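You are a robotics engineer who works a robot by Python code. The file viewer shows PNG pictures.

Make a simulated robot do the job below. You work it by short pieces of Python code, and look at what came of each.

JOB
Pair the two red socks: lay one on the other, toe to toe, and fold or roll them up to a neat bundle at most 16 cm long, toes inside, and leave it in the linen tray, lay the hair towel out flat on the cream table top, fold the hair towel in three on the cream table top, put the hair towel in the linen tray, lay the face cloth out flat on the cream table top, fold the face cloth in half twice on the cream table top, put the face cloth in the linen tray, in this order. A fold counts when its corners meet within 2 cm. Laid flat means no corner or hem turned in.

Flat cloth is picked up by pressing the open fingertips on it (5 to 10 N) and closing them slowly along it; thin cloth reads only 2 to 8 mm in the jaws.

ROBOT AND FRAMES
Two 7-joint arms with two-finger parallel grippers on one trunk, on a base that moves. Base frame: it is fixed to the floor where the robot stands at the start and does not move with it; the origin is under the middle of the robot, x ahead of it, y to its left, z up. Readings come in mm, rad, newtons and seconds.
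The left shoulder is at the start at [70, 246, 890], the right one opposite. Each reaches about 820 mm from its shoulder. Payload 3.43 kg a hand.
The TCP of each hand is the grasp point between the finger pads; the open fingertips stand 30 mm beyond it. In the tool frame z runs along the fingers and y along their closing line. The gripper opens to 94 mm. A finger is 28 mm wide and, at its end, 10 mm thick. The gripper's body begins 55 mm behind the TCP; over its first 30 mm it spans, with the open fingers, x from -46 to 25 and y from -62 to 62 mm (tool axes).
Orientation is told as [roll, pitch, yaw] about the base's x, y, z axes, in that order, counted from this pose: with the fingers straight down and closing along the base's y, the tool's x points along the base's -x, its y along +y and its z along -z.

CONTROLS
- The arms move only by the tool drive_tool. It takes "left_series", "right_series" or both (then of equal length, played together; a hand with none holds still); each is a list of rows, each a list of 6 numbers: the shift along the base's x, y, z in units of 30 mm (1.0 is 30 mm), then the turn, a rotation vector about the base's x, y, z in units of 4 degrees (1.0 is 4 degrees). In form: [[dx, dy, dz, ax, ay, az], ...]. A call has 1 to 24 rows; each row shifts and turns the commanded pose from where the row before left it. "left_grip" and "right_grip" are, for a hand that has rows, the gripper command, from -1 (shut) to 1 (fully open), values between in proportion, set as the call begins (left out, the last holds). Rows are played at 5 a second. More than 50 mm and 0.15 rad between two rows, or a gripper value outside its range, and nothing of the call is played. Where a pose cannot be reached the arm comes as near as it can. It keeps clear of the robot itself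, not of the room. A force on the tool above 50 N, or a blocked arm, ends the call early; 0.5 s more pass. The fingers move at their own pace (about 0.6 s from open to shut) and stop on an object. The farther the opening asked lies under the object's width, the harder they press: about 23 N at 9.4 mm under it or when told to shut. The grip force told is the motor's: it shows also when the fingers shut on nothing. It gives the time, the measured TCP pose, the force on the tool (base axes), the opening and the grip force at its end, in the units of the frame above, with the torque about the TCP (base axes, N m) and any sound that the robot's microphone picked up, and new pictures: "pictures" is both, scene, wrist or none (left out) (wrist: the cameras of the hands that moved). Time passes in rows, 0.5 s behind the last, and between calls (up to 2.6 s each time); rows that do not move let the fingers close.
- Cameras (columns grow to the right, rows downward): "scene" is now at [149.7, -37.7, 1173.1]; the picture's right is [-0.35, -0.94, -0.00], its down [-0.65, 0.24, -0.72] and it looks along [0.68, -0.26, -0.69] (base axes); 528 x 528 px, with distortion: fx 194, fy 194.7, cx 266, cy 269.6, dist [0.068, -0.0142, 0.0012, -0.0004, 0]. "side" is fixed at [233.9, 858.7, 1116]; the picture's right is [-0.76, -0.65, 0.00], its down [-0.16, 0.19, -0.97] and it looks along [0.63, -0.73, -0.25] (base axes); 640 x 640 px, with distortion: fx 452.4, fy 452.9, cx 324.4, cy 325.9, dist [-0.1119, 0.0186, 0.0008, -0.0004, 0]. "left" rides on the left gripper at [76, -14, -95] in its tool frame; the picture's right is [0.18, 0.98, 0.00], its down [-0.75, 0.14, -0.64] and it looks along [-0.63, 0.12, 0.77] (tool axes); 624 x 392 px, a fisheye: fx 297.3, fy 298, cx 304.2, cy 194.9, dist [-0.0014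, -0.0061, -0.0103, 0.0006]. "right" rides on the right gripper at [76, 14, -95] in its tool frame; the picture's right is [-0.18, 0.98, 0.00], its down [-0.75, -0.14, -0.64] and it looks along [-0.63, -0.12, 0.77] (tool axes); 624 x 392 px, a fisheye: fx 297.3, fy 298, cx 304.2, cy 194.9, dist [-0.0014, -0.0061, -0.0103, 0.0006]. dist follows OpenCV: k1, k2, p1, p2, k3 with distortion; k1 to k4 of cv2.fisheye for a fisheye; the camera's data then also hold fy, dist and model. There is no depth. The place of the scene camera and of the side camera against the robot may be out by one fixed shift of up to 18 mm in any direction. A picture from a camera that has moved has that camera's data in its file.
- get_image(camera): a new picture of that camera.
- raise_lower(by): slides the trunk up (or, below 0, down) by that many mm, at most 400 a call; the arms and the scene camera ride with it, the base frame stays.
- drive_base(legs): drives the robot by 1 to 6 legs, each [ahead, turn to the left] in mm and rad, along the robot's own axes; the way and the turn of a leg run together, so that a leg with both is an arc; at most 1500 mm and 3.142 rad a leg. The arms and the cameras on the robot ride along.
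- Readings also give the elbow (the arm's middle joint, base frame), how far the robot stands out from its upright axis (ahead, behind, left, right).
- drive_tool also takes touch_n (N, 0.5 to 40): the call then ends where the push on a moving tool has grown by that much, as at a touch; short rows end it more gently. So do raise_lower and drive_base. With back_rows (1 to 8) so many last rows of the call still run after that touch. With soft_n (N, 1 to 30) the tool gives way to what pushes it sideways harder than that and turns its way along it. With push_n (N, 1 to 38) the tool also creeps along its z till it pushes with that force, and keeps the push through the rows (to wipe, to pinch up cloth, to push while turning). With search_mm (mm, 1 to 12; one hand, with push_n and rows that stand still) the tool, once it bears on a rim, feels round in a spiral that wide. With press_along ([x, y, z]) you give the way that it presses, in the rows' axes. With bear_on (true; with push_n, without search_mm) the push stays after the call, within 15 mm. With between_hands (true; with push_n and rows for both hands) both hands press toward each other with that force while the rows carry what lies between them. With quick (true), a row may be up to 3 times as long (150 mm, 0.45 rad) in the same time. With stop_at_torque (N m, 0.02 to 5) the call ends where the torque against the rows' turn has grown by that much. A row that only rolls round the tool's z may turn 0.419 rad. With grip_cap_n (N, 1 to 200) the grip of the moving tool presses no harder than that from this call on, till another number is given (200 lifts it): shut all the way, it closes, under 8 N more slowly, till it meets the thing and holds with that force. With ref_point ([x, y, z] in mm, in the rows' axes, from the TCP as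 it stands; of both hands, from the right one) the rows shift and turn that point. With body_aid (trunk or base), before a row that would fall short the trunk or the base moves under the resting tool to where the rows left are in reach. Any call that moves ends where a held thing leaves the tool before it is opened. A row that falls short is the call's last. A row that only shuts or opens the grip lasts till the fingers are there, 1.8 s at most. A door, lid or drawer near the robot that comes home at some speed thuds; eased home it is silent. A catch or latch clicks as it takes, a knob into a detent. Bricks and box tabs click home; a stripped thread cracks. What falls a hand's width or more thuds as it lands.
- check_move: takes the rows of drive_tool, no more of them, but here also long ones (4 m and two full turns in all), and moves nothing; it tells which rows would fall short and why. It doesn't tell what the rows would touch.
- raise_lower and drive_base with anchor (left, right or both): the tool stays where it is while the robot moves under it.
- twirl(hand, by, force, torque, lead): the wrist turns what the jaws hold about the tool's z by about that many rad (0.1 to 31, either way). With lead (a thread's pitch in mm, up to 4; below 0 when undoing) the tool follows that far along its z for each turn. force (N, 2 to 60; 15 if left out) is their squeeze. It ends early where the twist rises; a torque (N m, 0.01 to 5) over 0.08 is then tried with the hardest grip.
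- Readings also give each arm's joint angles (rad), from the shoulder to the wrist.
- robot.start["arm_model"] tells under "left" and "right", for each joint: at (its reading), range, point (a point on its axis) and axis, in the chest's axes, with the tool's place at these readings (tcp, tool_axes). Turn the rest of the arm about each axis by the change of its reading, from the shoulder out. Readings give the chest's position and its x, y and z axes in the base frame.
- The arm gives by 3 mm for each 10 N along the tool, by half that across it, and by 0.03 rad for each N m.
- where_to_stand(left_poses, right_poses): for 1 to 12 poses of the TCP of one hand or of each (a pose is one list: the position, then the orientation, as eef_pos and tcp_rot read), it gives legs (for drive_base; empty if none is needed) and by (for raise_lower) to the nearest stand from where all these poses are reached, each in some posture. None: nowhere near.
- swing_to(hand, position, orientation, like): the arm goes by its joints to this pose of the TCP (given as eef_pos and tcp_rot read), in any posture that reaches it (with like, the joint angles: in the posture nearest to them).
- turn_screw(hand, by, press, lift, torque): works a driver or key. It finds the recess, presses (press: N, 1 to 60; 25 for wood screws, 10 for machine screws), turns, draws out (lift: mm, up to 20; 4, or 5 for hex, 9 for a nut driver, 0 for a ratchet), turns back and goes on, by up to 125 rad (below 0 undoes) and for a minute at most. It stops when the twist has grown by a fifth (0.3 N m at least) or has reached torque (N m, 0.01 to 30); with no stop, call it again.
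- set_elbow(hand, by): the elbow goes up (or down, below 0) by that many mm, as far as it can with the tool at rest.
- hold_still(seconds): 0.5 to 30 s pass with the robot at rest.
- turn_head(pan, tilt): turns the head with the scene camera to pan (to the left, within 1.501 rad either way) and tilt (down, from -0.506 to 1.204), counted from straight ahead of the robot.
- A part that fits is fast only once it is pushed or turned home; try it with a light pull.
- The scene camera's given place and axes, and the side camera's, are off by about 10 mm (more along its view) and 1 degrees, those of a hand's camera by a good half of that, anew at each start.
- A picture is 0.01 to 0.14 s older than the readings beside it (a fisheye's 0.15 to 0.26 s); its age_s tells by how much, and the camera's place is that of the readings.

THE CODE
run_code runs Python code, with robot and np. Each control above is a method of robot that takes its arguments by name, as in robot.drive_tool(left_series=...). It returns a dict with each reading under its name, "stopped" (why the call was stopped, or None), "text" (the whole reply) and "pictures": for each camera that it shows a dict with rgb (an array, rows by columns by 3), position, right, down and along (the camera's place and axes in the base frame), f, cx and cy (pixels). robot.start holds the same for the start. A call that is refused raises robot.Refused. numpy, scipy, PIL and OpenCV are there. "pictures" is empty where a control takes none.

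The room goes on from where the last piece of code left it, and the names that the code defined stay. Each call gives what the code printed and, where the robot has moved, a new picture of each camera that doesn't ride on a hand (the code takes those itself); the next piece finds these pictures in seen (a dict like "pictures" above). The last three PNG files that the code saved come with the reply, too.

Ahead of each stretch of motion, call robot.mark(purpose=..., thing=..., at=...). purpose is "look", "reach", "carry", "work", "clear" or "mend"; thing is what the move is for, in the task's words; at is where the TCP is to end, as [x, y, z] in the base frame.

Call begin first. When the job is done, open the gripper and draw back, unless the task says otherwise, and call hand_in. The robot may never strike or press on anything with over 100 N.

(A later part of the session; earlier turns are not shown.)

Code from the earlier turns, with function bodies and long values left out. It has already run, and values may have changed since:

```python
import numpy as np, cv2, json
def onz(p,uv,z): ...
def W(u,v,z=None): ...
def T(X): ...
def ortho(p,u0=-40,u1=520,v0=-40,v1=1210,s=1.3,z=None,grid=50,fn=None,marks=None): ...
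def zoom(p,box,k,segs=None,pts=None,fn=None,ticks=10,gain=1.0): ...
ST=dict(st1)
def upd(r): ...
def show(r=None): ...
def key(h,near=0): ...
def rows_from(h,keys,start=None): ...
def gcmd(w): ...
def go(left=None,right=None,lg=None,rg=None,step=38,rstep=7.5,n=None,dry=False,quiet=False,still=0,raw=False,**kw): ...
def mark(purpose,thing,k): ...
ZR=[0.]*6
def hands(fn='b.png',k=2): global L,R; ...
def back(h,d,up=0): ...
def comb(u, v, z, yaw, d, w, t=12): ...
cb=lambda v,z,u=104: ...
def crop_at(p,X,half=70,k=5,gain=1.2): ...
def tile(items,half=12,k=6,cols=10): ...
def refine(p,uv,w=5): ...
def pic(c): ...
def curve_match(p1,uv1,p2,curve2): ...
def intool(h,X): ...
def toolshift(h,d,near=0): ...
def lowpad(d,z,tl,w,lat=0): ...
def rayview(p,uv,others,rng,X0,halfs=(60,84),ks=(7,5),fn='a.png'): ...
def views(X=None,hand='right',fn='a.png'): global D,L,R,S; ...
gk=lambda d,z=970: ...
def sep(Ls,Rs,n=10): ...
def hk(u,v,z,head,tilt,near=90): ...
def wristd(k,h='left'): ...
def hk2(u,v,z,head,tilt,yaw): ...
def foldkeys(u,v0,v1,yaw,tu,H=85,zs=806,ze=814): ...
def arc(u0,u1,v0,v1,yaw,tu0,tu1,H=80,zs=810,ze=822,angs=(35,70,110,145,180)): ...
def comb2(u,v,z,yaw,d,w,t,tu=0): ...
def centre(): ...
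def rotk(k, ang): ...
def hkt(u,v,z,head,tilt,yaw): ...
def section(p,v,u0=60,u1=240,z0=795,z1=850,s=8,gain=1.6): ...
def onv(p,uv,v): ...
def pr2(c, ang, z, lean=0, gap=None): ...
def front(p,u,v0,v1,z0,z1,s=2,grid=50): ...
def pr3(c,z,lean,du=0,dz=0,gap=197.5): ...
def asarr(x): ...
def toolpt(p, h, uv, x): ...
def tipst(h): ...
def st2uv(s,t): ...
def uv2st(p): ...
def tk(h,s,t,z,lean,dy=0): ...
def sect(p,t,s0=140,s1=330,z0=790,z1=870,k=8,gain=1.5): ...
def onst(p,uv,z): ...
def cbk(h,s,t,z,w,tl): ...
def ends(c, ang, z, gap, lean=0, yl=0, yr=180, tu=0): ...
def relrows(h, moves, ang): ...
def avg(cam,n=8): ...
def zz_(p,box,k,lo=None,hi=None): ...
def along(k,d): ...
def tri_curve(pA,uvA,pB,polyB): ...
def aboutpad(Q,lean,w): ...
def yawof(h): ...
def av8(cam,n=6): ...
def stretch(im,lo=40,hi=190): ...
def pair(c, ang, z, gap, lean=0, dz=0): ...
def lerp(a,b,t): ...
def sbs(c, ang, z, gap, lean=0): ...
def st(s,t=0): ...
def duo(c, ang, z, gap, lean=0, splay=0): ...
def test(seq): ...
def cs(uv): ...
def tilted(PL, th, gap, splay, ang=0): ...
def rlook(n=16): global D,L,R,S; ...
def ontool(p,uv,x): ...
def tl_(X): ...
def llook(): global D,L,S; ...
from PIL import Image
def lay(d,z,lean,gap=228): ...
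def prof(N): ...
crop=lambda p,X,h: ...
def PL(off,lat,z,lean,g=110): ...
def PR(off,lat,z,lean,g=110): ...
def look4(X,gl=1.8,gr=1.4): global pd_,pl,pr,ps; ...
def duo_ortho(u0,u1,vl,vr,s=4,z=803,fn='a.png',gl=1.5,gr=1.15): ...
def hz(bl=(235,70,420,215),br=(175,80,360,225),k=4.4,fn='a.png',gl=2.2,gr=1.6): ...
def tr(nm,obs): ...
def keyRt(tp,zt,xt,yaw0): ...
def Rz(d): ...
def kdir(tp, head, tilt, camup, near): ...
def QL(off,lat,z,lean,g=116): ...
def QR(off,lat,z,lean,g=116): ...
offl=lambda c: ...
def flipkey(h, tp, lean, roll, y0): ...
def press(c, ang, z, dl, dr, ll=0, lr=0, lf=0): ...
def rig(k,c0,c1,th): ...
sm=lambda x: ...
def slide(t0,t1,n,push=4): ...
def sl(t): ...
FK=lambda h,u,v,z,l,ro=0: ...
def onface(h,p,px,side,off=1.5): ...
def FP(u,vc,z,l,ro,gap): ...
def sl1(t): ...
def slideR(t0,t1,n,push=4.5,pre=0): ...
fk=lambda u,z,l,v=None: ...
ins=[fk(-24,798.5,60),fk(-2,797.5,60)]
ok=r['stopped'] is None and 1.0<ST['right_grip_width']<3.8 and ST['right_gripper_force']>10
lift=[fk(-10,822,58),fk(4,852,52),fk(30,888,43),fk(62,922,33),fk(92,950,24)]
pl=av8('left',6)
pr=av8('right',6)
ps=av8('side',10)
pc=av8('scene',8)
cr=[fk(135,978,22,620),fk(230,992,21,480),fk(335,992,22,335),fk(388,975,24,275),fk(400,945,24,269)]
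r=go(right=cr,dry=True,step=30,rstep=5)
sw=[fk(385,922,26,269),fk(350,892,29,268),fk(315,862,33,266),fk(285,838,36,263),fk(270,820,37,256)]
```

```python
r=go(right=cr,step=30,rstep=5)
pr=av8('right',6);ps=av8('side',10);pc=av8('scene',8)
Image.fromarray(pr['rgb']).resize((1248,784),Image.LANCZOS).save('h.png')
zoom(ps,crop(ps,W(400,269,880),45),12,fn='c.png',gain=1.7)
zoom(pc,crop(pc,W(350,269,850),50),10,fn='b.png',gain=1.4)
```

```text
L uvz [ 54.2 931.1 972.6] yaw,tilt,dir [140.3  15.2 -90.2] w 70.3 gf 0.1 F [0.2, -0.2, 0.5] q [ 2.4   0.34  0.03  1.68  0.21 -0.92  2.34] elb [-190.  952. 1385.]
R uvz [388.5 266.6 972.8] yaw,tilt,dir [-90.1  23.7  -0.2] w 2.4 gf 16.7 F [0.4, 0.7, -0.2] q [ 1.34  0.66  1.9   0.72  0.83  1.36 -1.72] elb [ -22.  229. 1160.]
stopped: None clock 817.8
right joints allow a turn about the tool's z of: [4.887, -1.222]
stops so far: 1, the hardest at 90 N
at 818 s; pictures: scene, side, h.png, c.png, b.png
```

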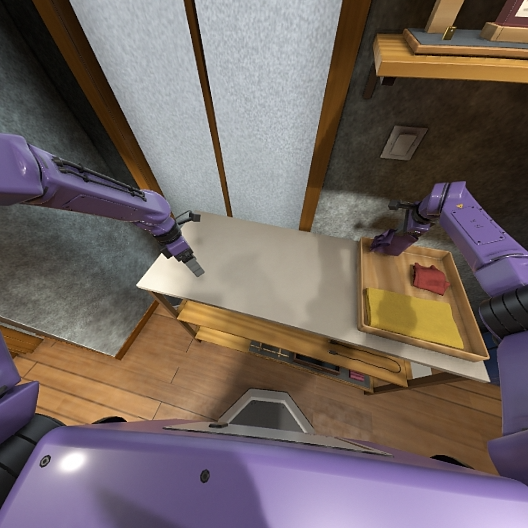

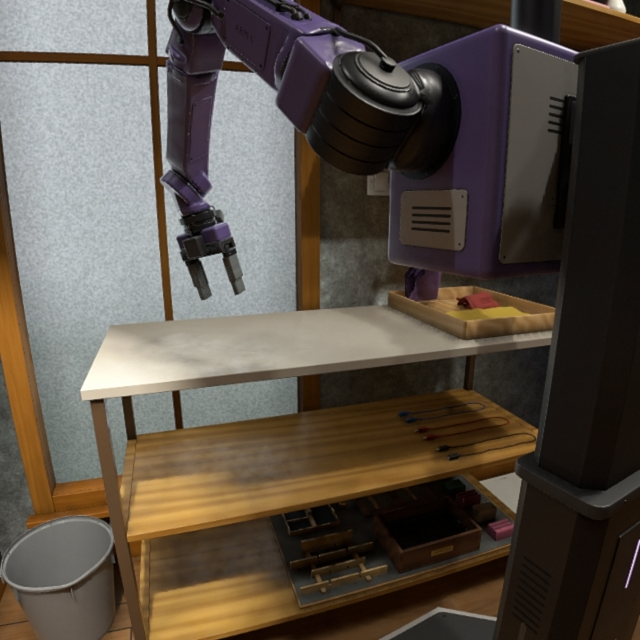

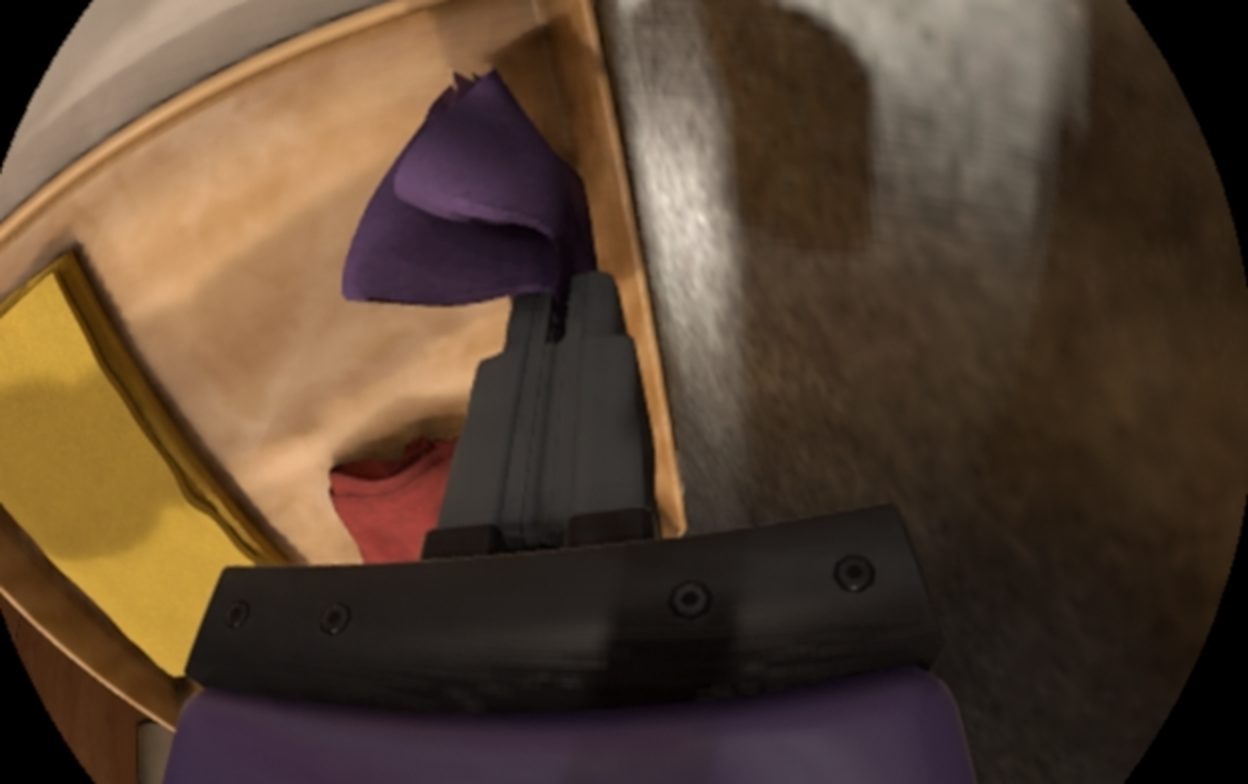

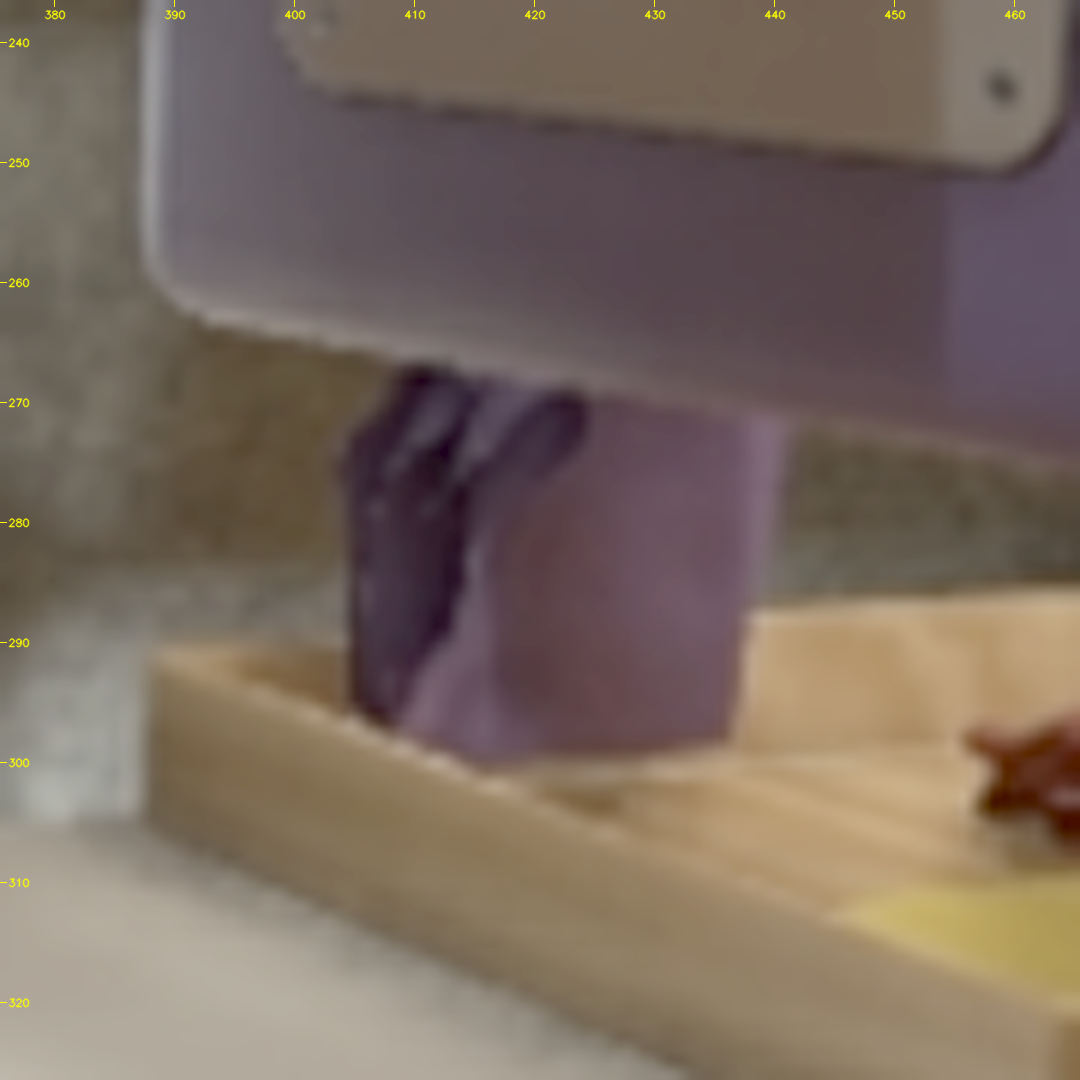

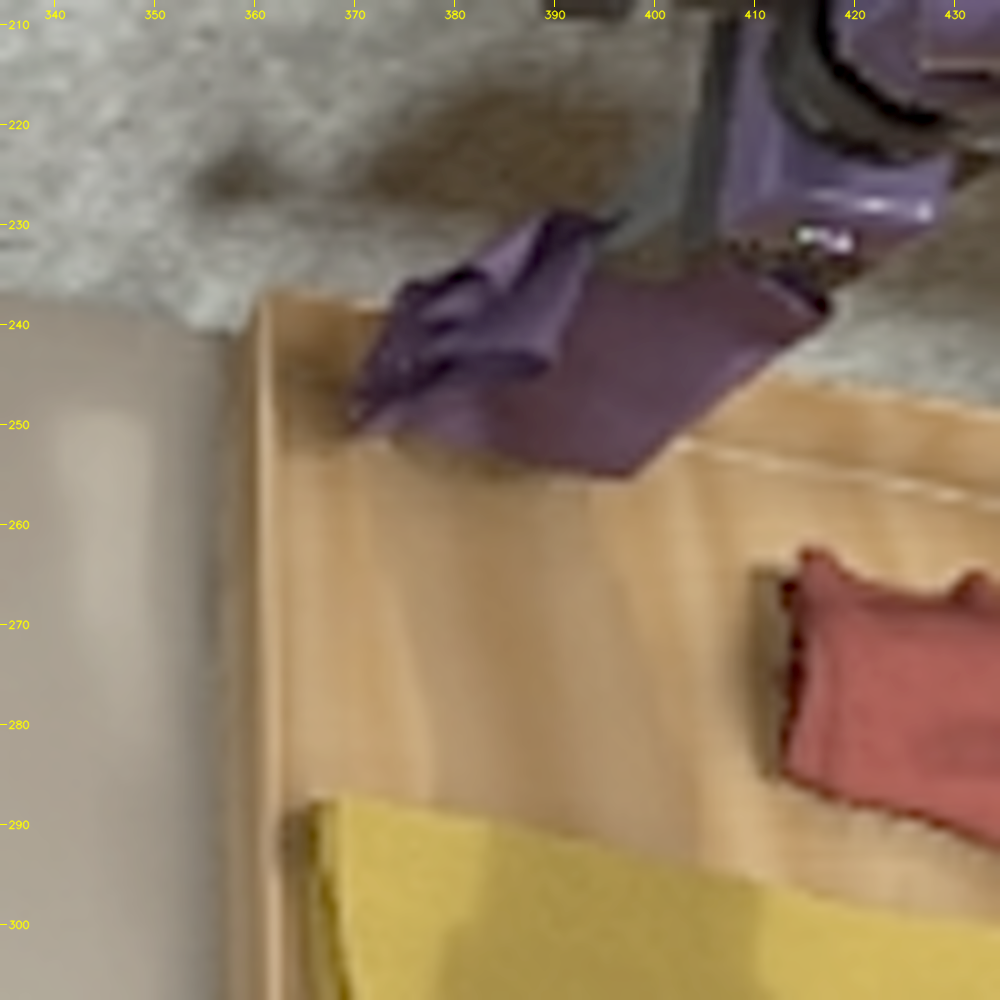

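```python
tr('towel top corner',[(pr,(27,134)),(pc,(369,288))]);print('towel far edge',np.ravel(T(onz(pr,(38,123),808))).round(0),np.ravel(T(onz(pr,(148,280),808))).round(0),'socks',np.ravel(T(onz(pr,(166,235),815))).round(0))
sw=[fk(374,928,26,268),fk(340,901,30,268),fk(309,872,35,268)]
r=go(right=sw,dry=True,step=13,rstep=4)
if 'every row' in r['text']:
    r=go(right=sw,step=13,rstep=4)
pr=av8('right',6);ps=av8('side',10);pc=av8('scene',8)
Image.fromarray(pr['rgb']).resize((1248,784),Image.LANCZOS).save('h.png')
zoom(ps,crop(ps,W(330,269,850),40),13,fn='c.png',gain=1.7)
zoom(pc,crop(pc,W(330,269,830),36),14,fn='b.png',gain=1.5)
```

```text
towel top corner [212.5 323.6 820.2] [0.7 0.2]
towel far edge [222. 325. 808.] [224. 103. 808.] socks [282. 159. 815.]
12 rows: every row is in reach
L uvz [ 53.9 931.1 972.7] yaw,tilt,dir [140.3  15.2 -90.2] w 70.3 gf 0.0 F [0.1, -0.4, -0.4] q [ 2.39  0.34  0.04  1.68  0.21 -0.91  2.33] elb [-186.  951. 1387.]
R uvz [291.7 269.9 897. ] yaw,tilt,dir [-89.8  35.    0.2] w 2.4 gf 16.4 F [0.5, 0.4, -0.1] q [ 0.93  1.08  1.98  1.49  0.62  1.03 -1.12] elb [-111.  123. 1124.]
stopped: None clock 821.0
right joints allow a turn about the tool's z of: [4.363, -2.094]
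stops so far: 1, the hardest at 90 N
at 821 s; pictures: scene, side, h.png, c.png, b.png
```

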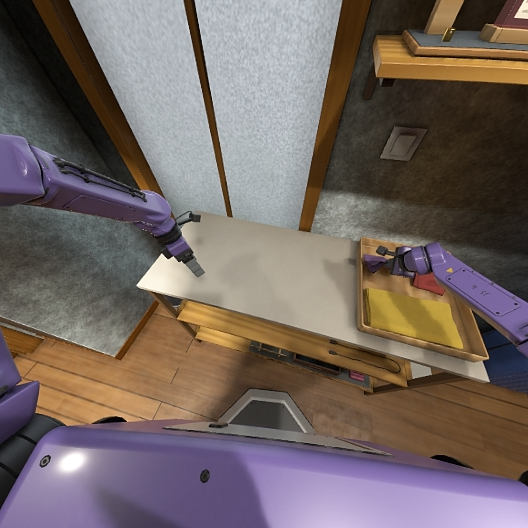

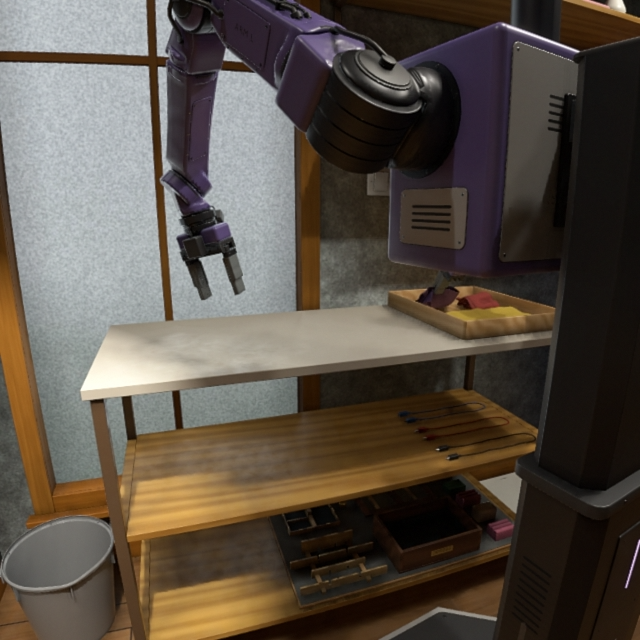

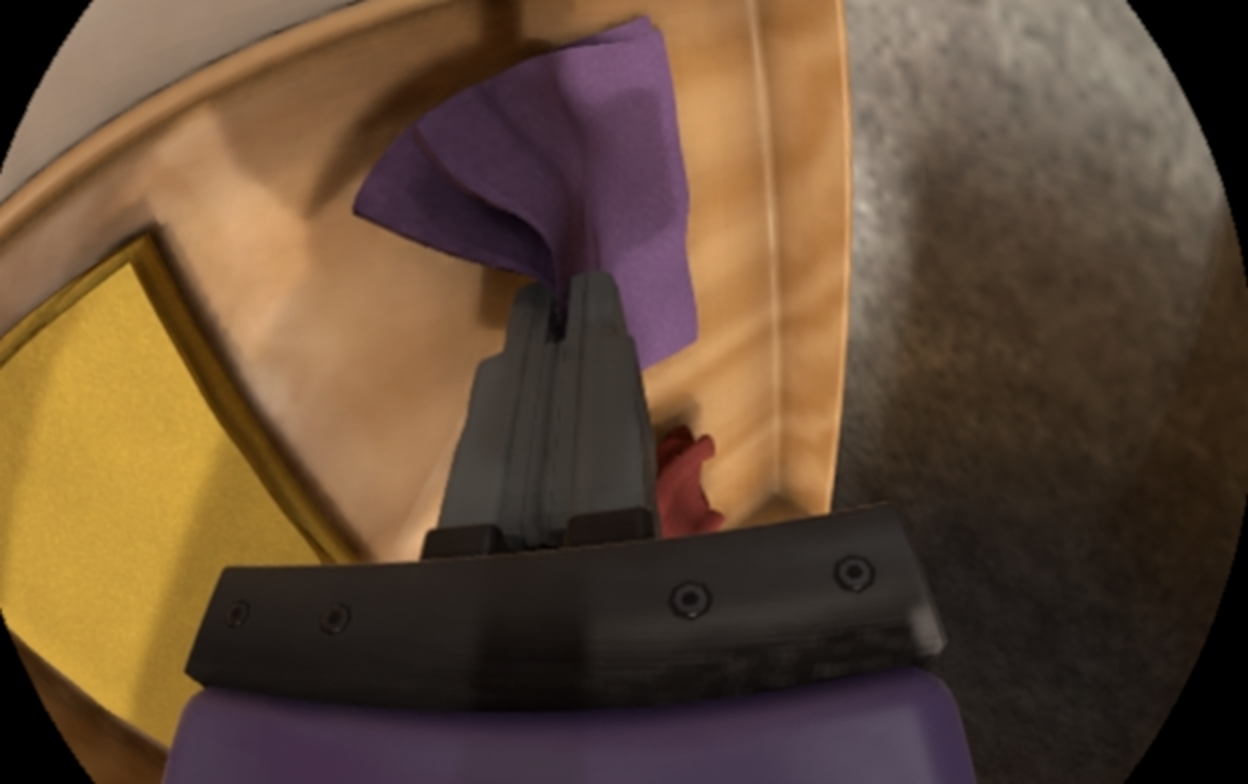

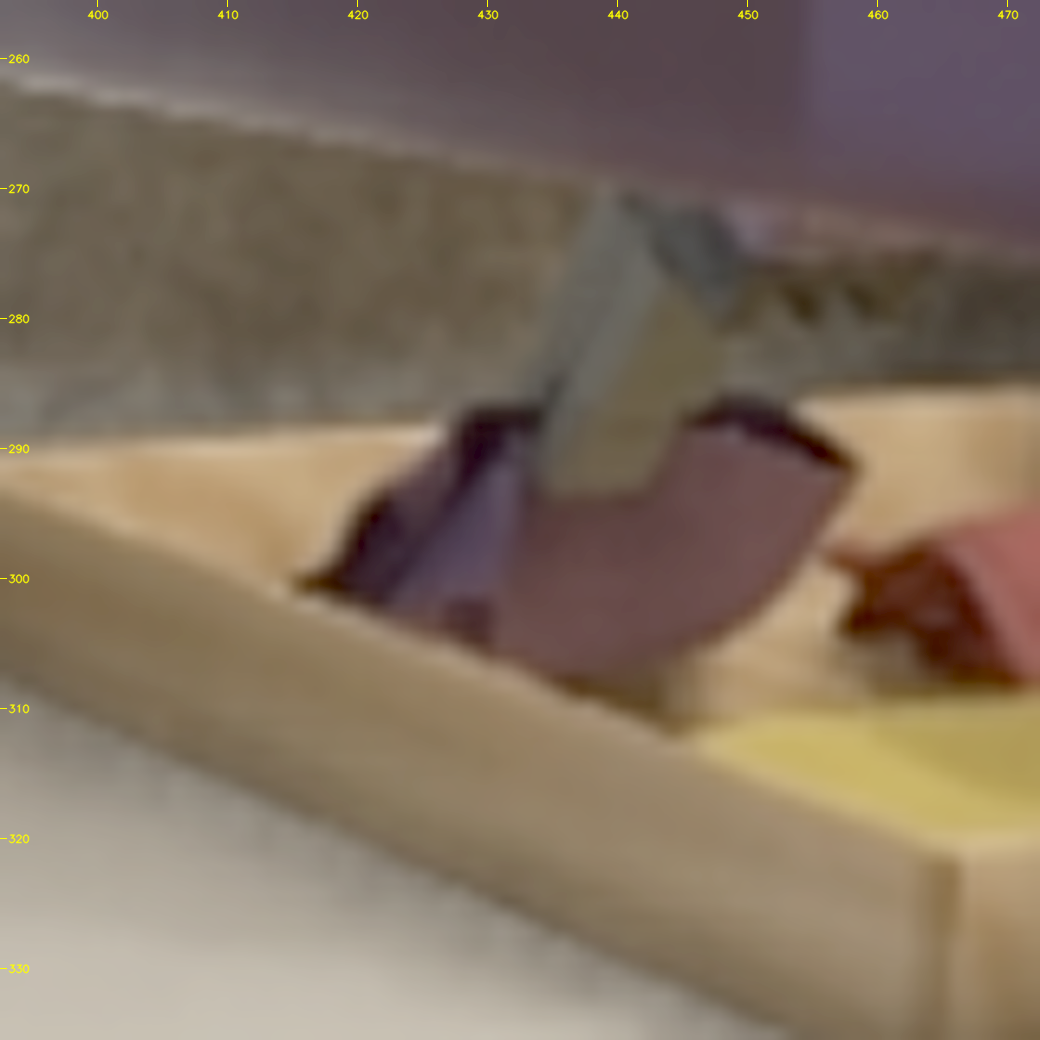

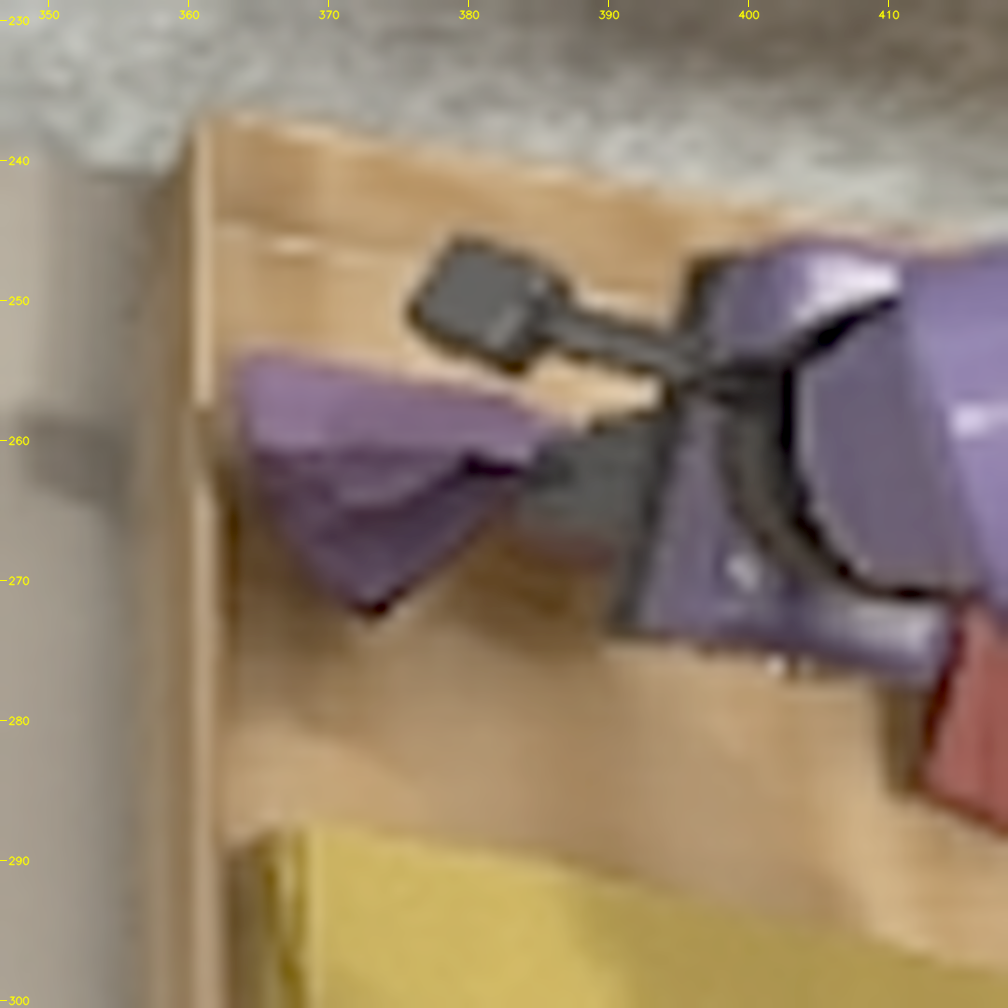

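```python
tr('A ear',[(pr,(177,106)),(pc,(373,272.5))]);tr('B ear',[(pr,(207,62)),(pc,(371,265))])
print('hem corners',np.ravel(T(onz(pr,(322,8),810))).round(0),np.ravel(T(onz(pr,(330,15),810))).round(0),np.ravel(T(onz(pr,(348,170),815))).round(0))
print(along(key('right',270),30).round(1))
zoom(pr,(160,0,370,190),6,fn='a.png',gain=1.7,ticks=20)
```

```text
A ear [274.6 312.5 841.5] [4.  0.6]
B ear [289.8 329.6 863.9] [2.6 0.3]
hem corners [393. 332. 810.] [399. 326. 810.] [391. 194. 815.]
[3.089e+02 2.699e+02 8.724e+02 2.702e+02 3.500e+01 1.000e-01]
at 821 s; pictures: a.png
```

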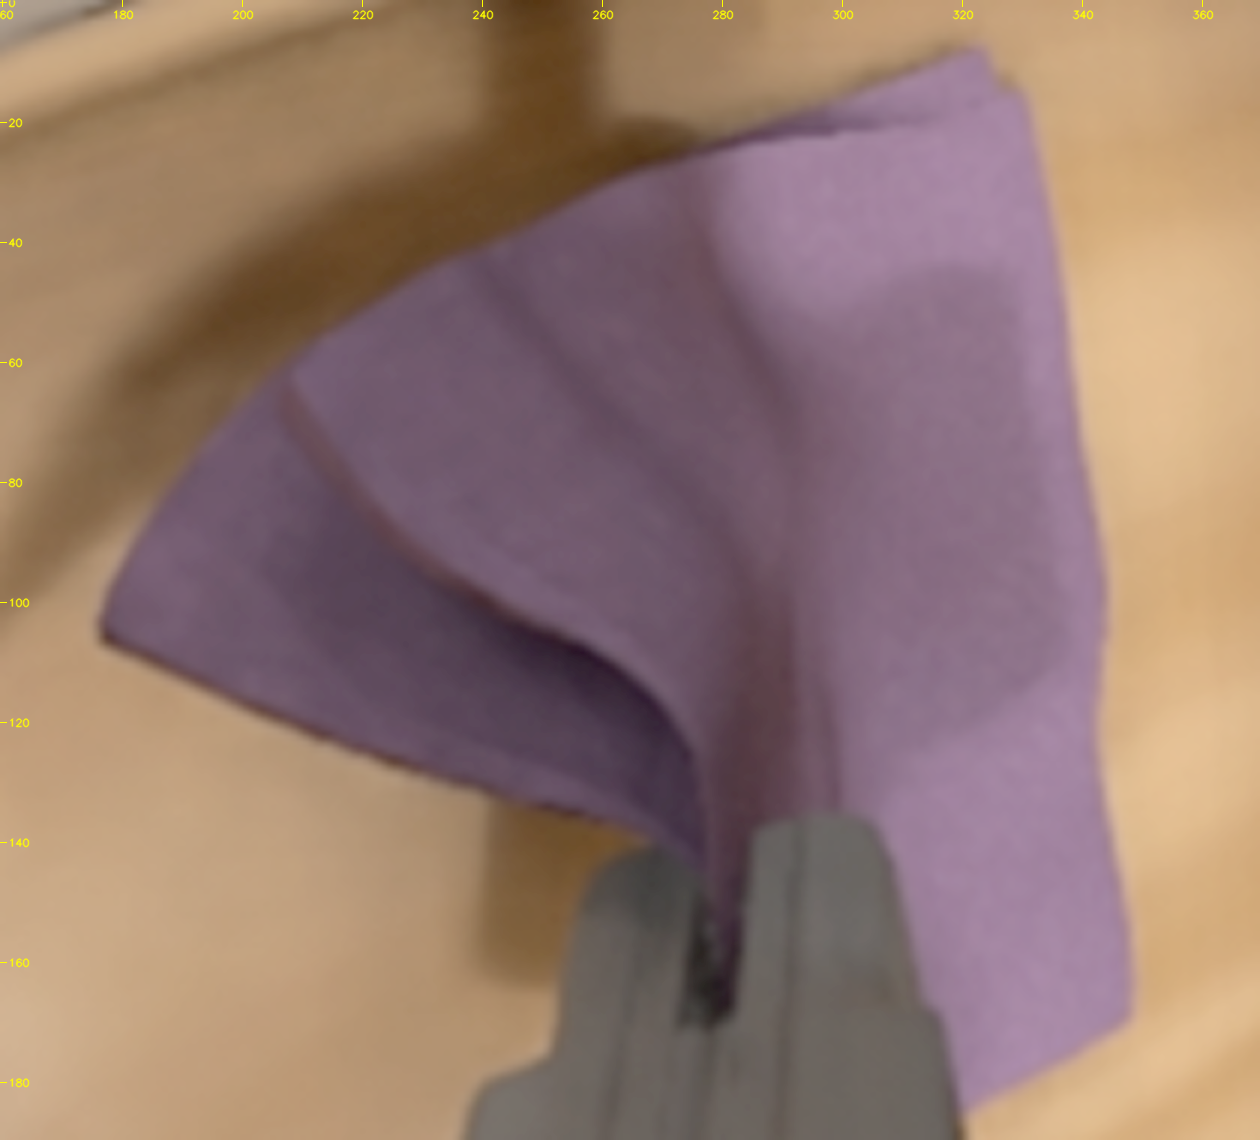

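```python
sw=[fk(296,856,39,268),fk(286,838,43,265)]
r=go(right=sw,dry=True,step=9,rstep=4)
if 'every row' in r['text']:
    r=go(right=sw,step=9,rstep=4)
pr=av8('right',6);pc=av8('scene',10)
Image.fromarray(pr['rgb']).resize((1248,784),Image.LANCZOS).save('h.png')
zoom(pc,crop(pc,W(310,269,820),30),16,fn='b.png',gain=1.5)
```

```text
7 rows: every row is in reach
L uvz [ 53.9 931.1 972.7] yaw,tilt,dir [140.3  15.2 -90.2] w 70.3 gf 0.1 F [-0.7, 0.1, -0.1] q [ 2.39  0.34  0.04  1.68  0.21 -0.91  2.33] elb [-186.  951. 1387.]
R uvz [267.3 262.9 858.1] yaw,tilt,dir [-90.1  43.1   0. ] w 2.4 gf 16.1 F [-0.3, -0.2, 0.5] q [ 0.73  1.14  2.03  1.6   0.37  0.83 -0.8 ] elb [-137.  105. 1112.]
stopped: None clock 823.1
right joints allow a turn about the tool's z of: [4.014, -5.76]
stops so far: 1, the hardest at 90 N
at 823 s; pictures: scene, side, h.png, b.png
```

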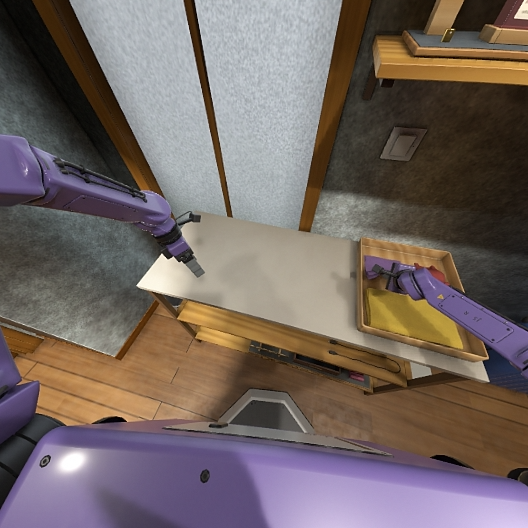

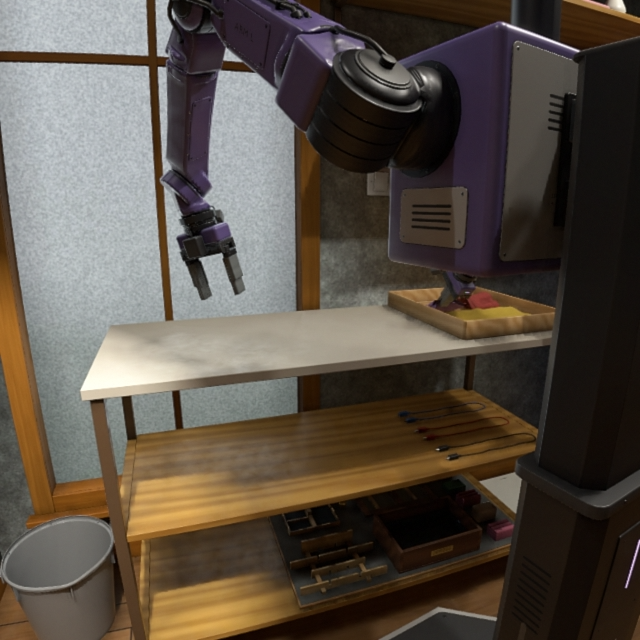

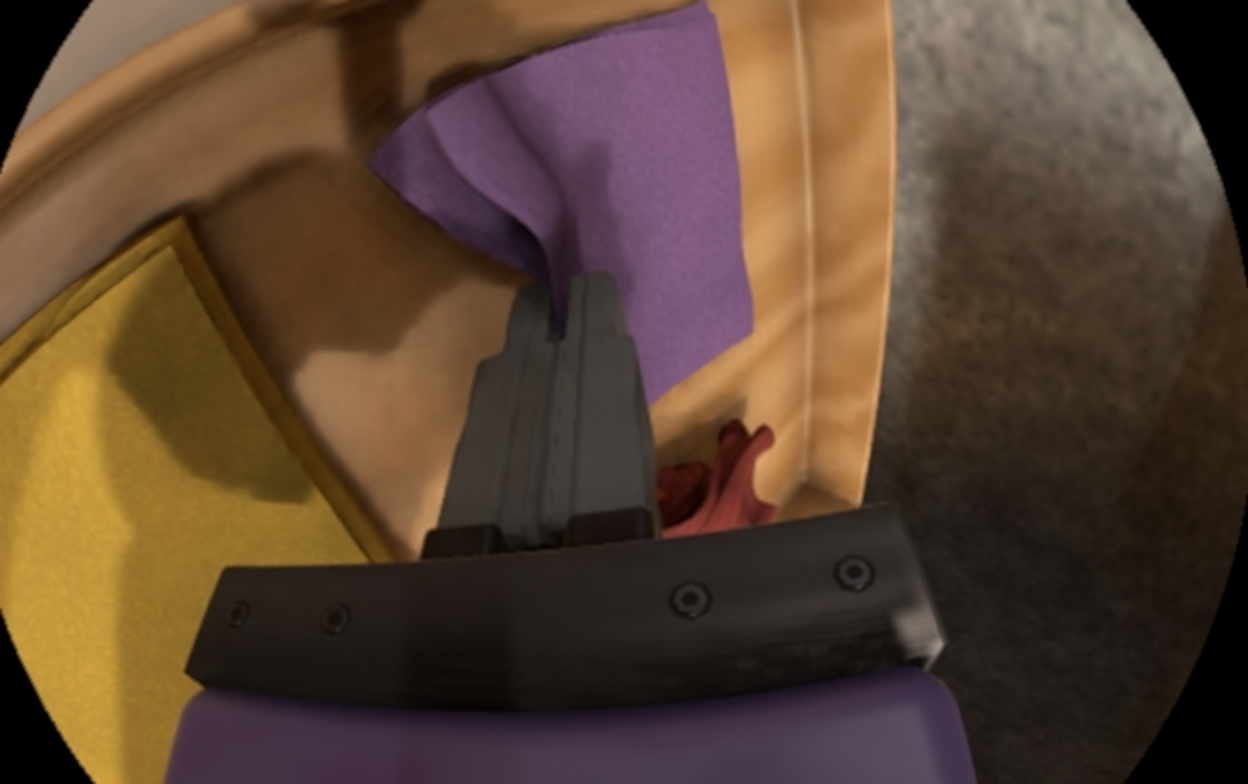

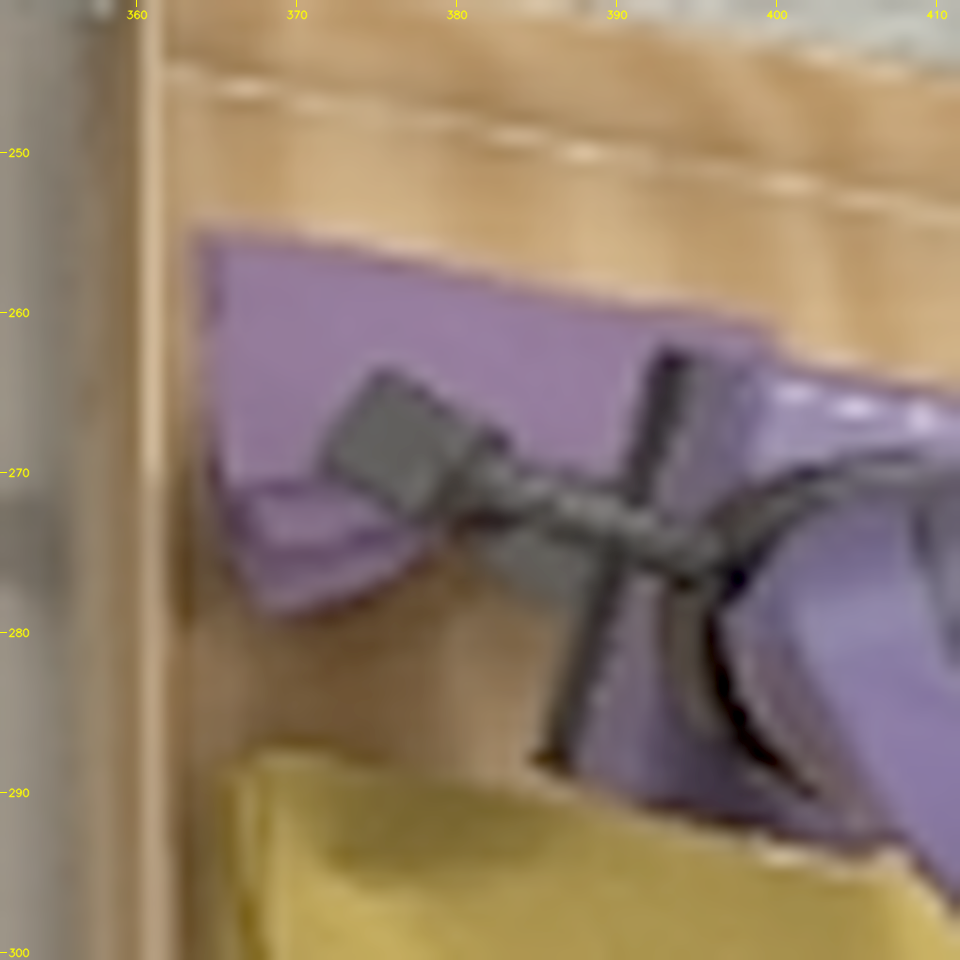

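```python
tr('A ear',[(pr,(185,82)),(pc,(367.5,279))]);tr('B ear',[(pr,(213,55)),(pc,(367.5,274.5))])
r=go(right=[fk(280,822,45,264)],step=7,rstep=4)
wd=[fk(262,840,45,264),fk(238,872,42,264),fk(222,915,32,262),fk(215,950,22,258)]
if r['stopped'] is None:
    rr_=go(right=wd,dry=True,step=14,rstep=5)
    if 'every row' in rr_['text']:
        mark('clear','face cloth',wd[-1])
        r=upd(robot.drive_tool(right_series=[ZR],right_grip=gcmd(17)));show(r)
        if r['stopped'] is None: r=go(right=wd,step=14,rstep=5)
pr=av8('right',10);pc=av8('scene',10);ps=av8('side',6)
Image.fromarray(pr['rgb']).resize((1248,784),Image.LANCZOS).save('h.png')
zoom(pc,crop(pc,W(300,230,820),45),12,fn='b.png',gain=1.4)
ortho(pr,220,440,160,370,5,810,fn='a.png',grid=20)
```

```text
A ear [263.6 318.1 808.1] [6.5 0.9]
B ear [274.7 325.2 822.2] [3.4 0.4]
L uvz [ 53.9 931.1 972.7] yaw,tilt,dir [140.3  15.2 -90.2] w 70.3 gf 0.1 F [-1.1, -0.3, 0.9] q [ 2.39  0.34  0.04  1.68  0.21 -0.91  2.33] elb [-186.  951. 1387.]
R uvz [258.5 265.3 845. ] yaw,tilt,dir [-90.1  44.9   0. ] w 2.4 gf 16.7 F [-0.3, -0.1, 0.2] q [ 0.68  1.14  2.03  1.61  0.27  0.78 -0.69] elb [-145.  105. 1105.]
stopped: None clock 824.3
right joints allow a turn about the tool's z of: [4.014, -5.585]
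stops so far: 1, the hardest at 90 N
13 rows: every row is in reach
L uvz [ 53.9 931.1 972.7] yaw,tilt,dir [140.3  15.2 -90.2] w 70.3 gf 0.0 F [-0.3, 0.3, 0.6] q [ 2.39  0.34  0.04  1.68  0.21 -0.91  2.33] elb [-186.  951. 1387.]
R uvz [258.5 265.4 844.6] yaw,tilt,dir [-89.9  45.   -0.4] w 17.7 gf 0.1 F [-0.7, 0.1, -0.1] q [ 0.68  1.14  2.03  1.61  0.26  0.79 -0.69] elb [-142.  106. 1102.]
stopped: None clock 824.8
right joints allow a turn about the tool's z of: [4.014, -5.585]
stops so far: 1, the hardest at 90 N
L uvz [ 54.  931.2 972.7] yaw,tilt,dir [140.3  15.2 -90.2] w 70.3 gf 0.1 F [0.6, 0.0, 0.2] q [ 2.39  0.34  0.03  1.68  0.21 -0.92  2.34] elb [-188.  952. 1388.]
R uvz [203.5 258.2 976.8] yaw,tilt,dir [-90.2  22.   -0.4] w 17.7 gf 0.1 F [-0.6, -0.6, -0.4] q [ 0.96  1.33  2.1   1.83  0.75  1.48 -1.3 ] elb [-153.   80. 1164.]
stopped: None clock 827.9
right joints allow a turn about the tool's z of: [4.363, -1.745]
stops so far: 1, the hardest at 90 N
at 828 s; pictures: scene, side, h.png, b.png, a.png
```

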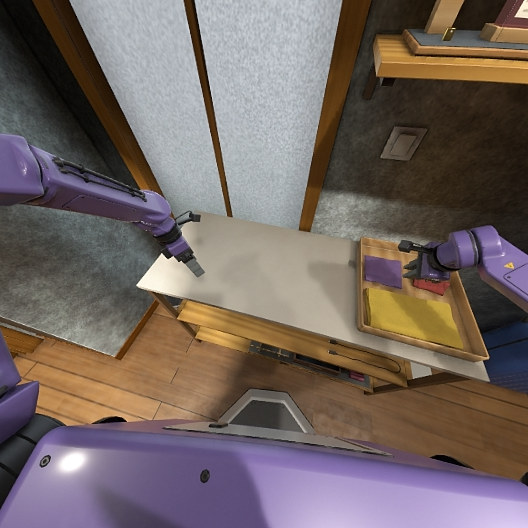

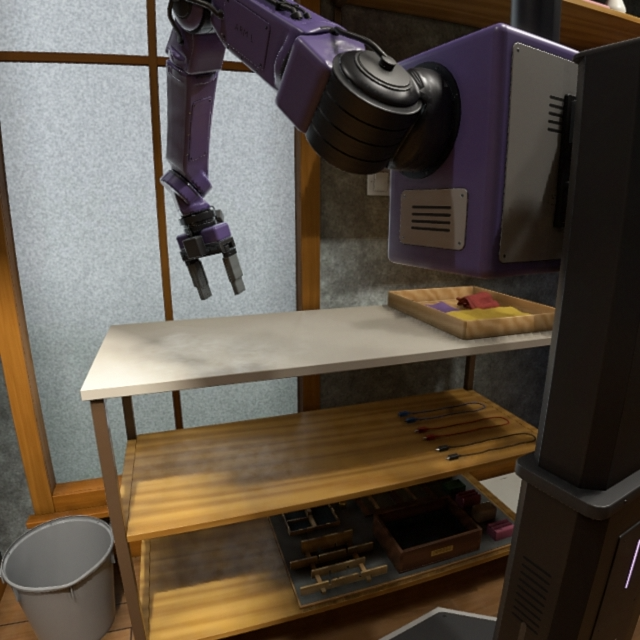

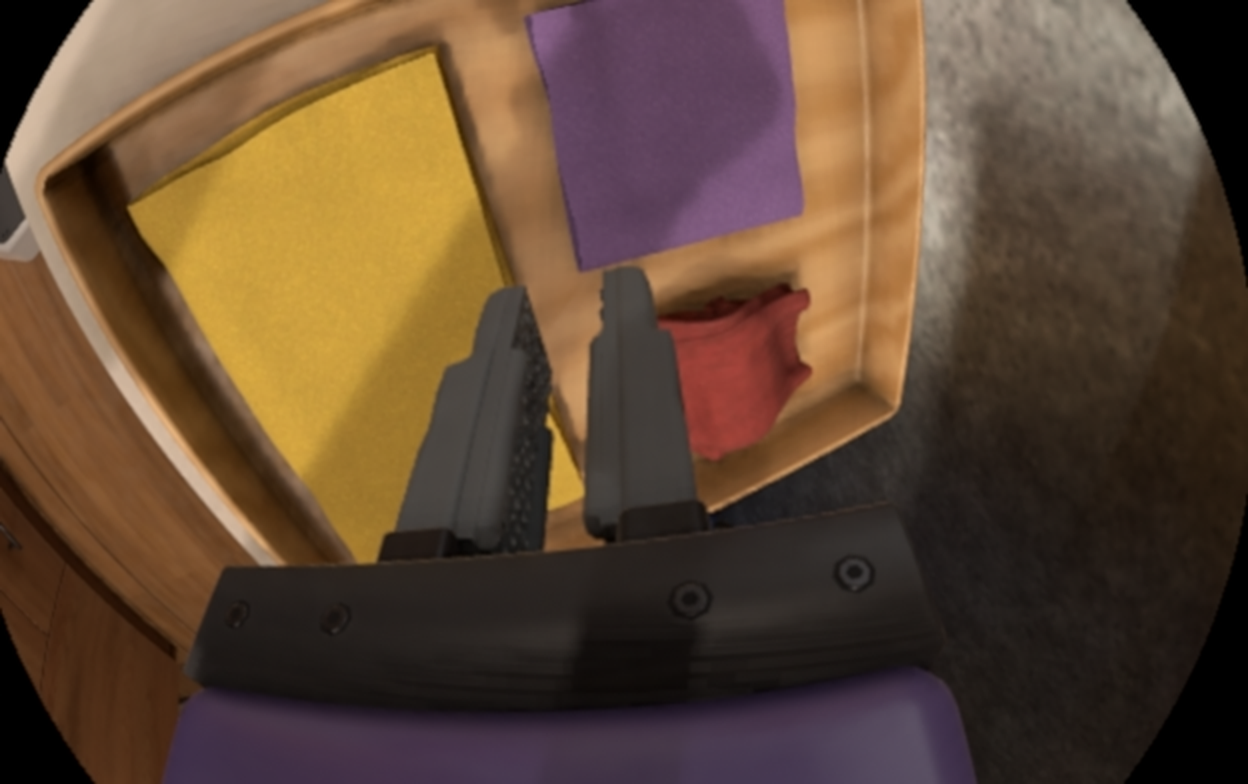

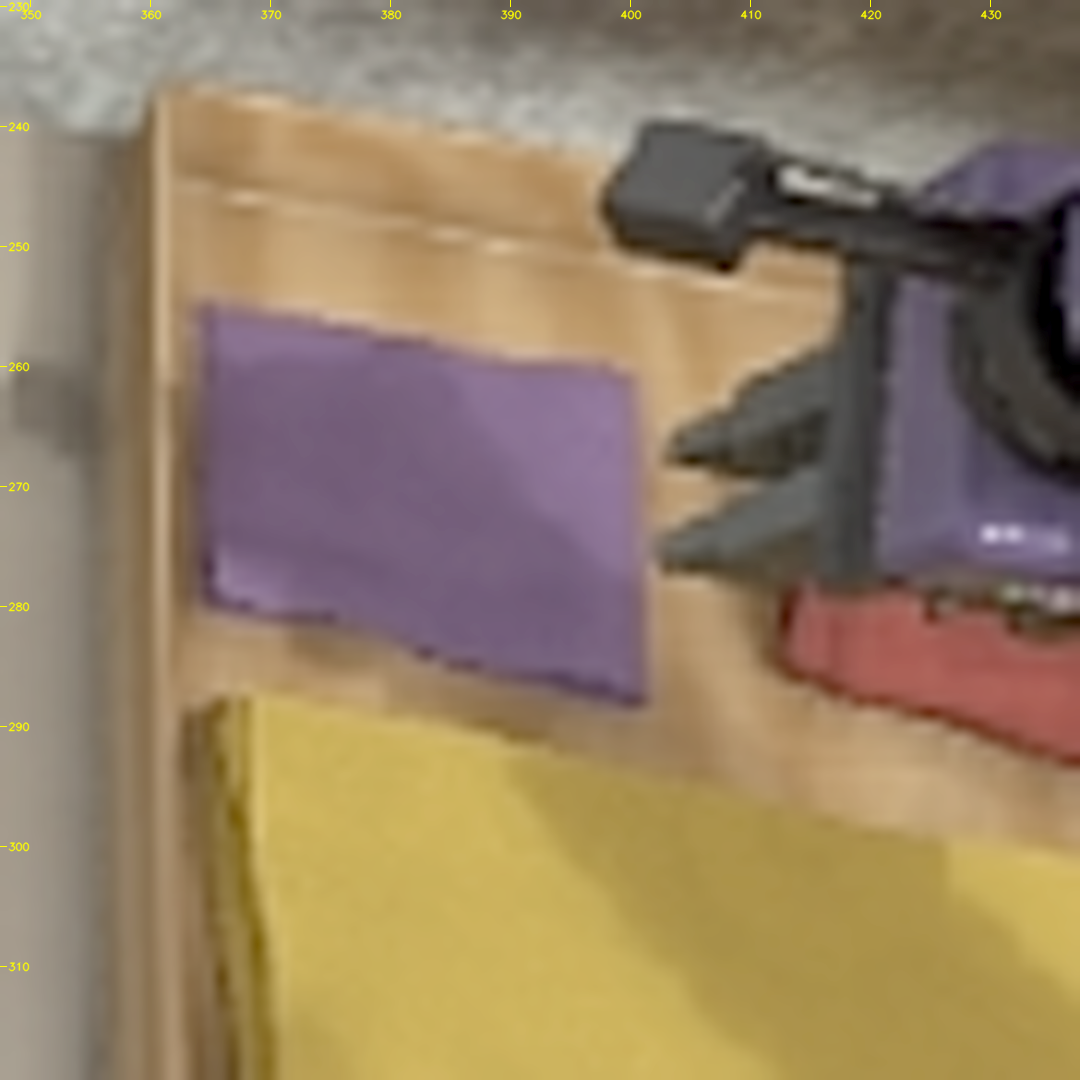

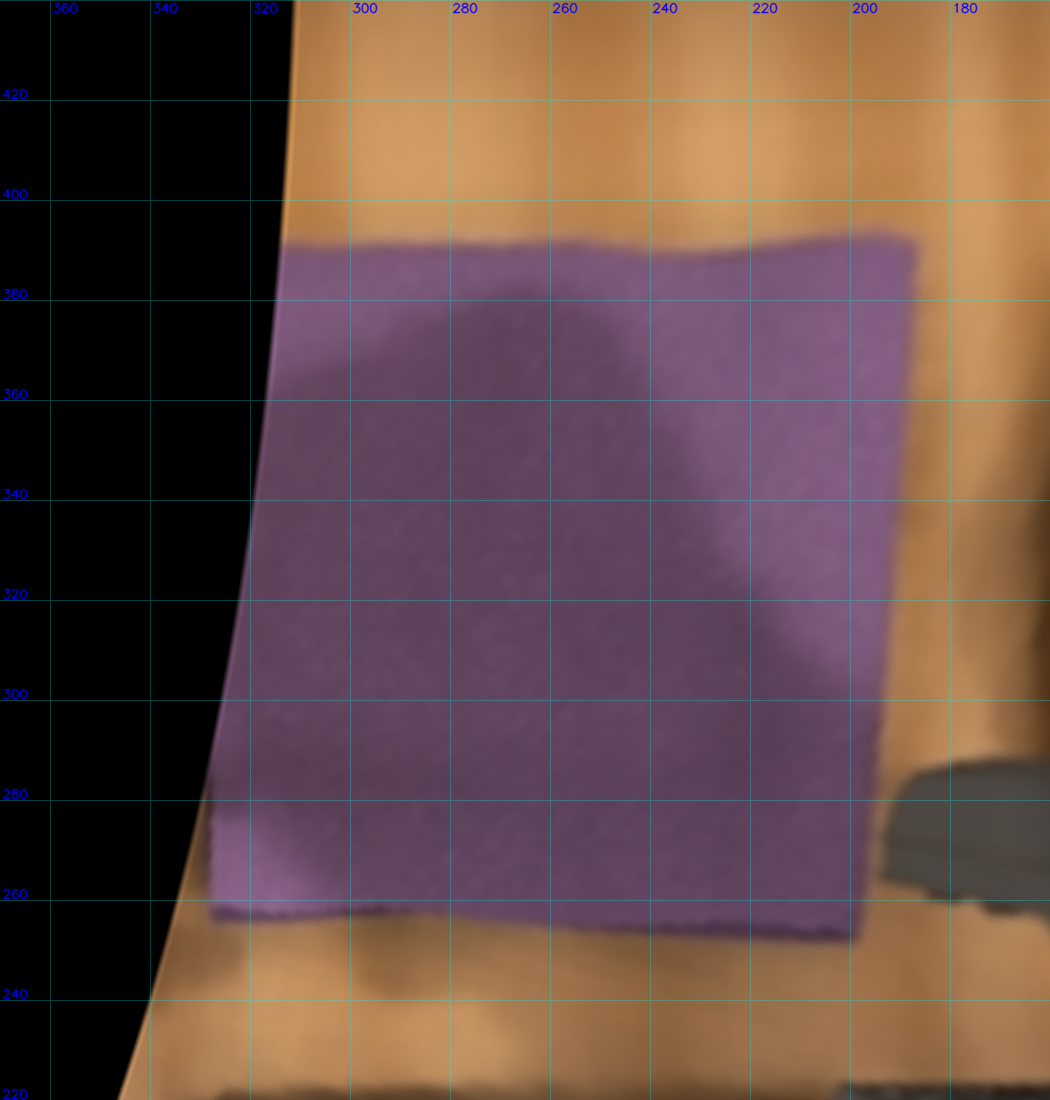

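```python
fin_=[fk(212,962,19,335),fk(205,945,15,425)]
r=go(right=fin_,dry=True,step=26,rstep=5)
if 'every row' in r['text']:
    mark('clear','face cloth',fin_[-1])
    r=go(right=fin_,rg=94,step=26,rstep=5)
    upd(robot.hold_still(seconds=2.0))
pr=av8('right',24);pc=av8('scene',16)
Image.fromarray(pr['rgb']).resize((1248,784),Image.LANCZOS).save('h.png')
zoom(pr,crop(pr,W(340,315,810),60),10,fn='a.png',gain=1.5,ticks=10)
ortho(pc,20,480,0,390,2.4,812,fn='b.png',grid=50)
```

```text
8 rows: every row is in reach
L uvz [ 53.9 931.3 972.6] yaw,tilt,dir [140.3  15.2 -90.2] w 70.3 gf 0.1 F [-0.8, 0.4, -0.2] q [ 2.39  0.34  0.04  1.68  0.21 -0.91  2.33] elb [-187.  950. 1391.]
R uvz [196.5 424.1 975.5] yaw,tilt,dir [-89.9  15.    1.4] w 93.9 gf 0.0 F [-0.4, -0.7, 0.0] q [ 1.15  0.9   1.95  1.75  0.54  1.82 -1.17] elb [ -64.  163. 1136.]
stopped: None clock 830.0
right joints allow a turn about the tool's z of: [4.538, -1.92]
stops so far: 1, the hardest at 90 N
at 832 s; pictures: scene, side, h.png, a.png, b.png
```

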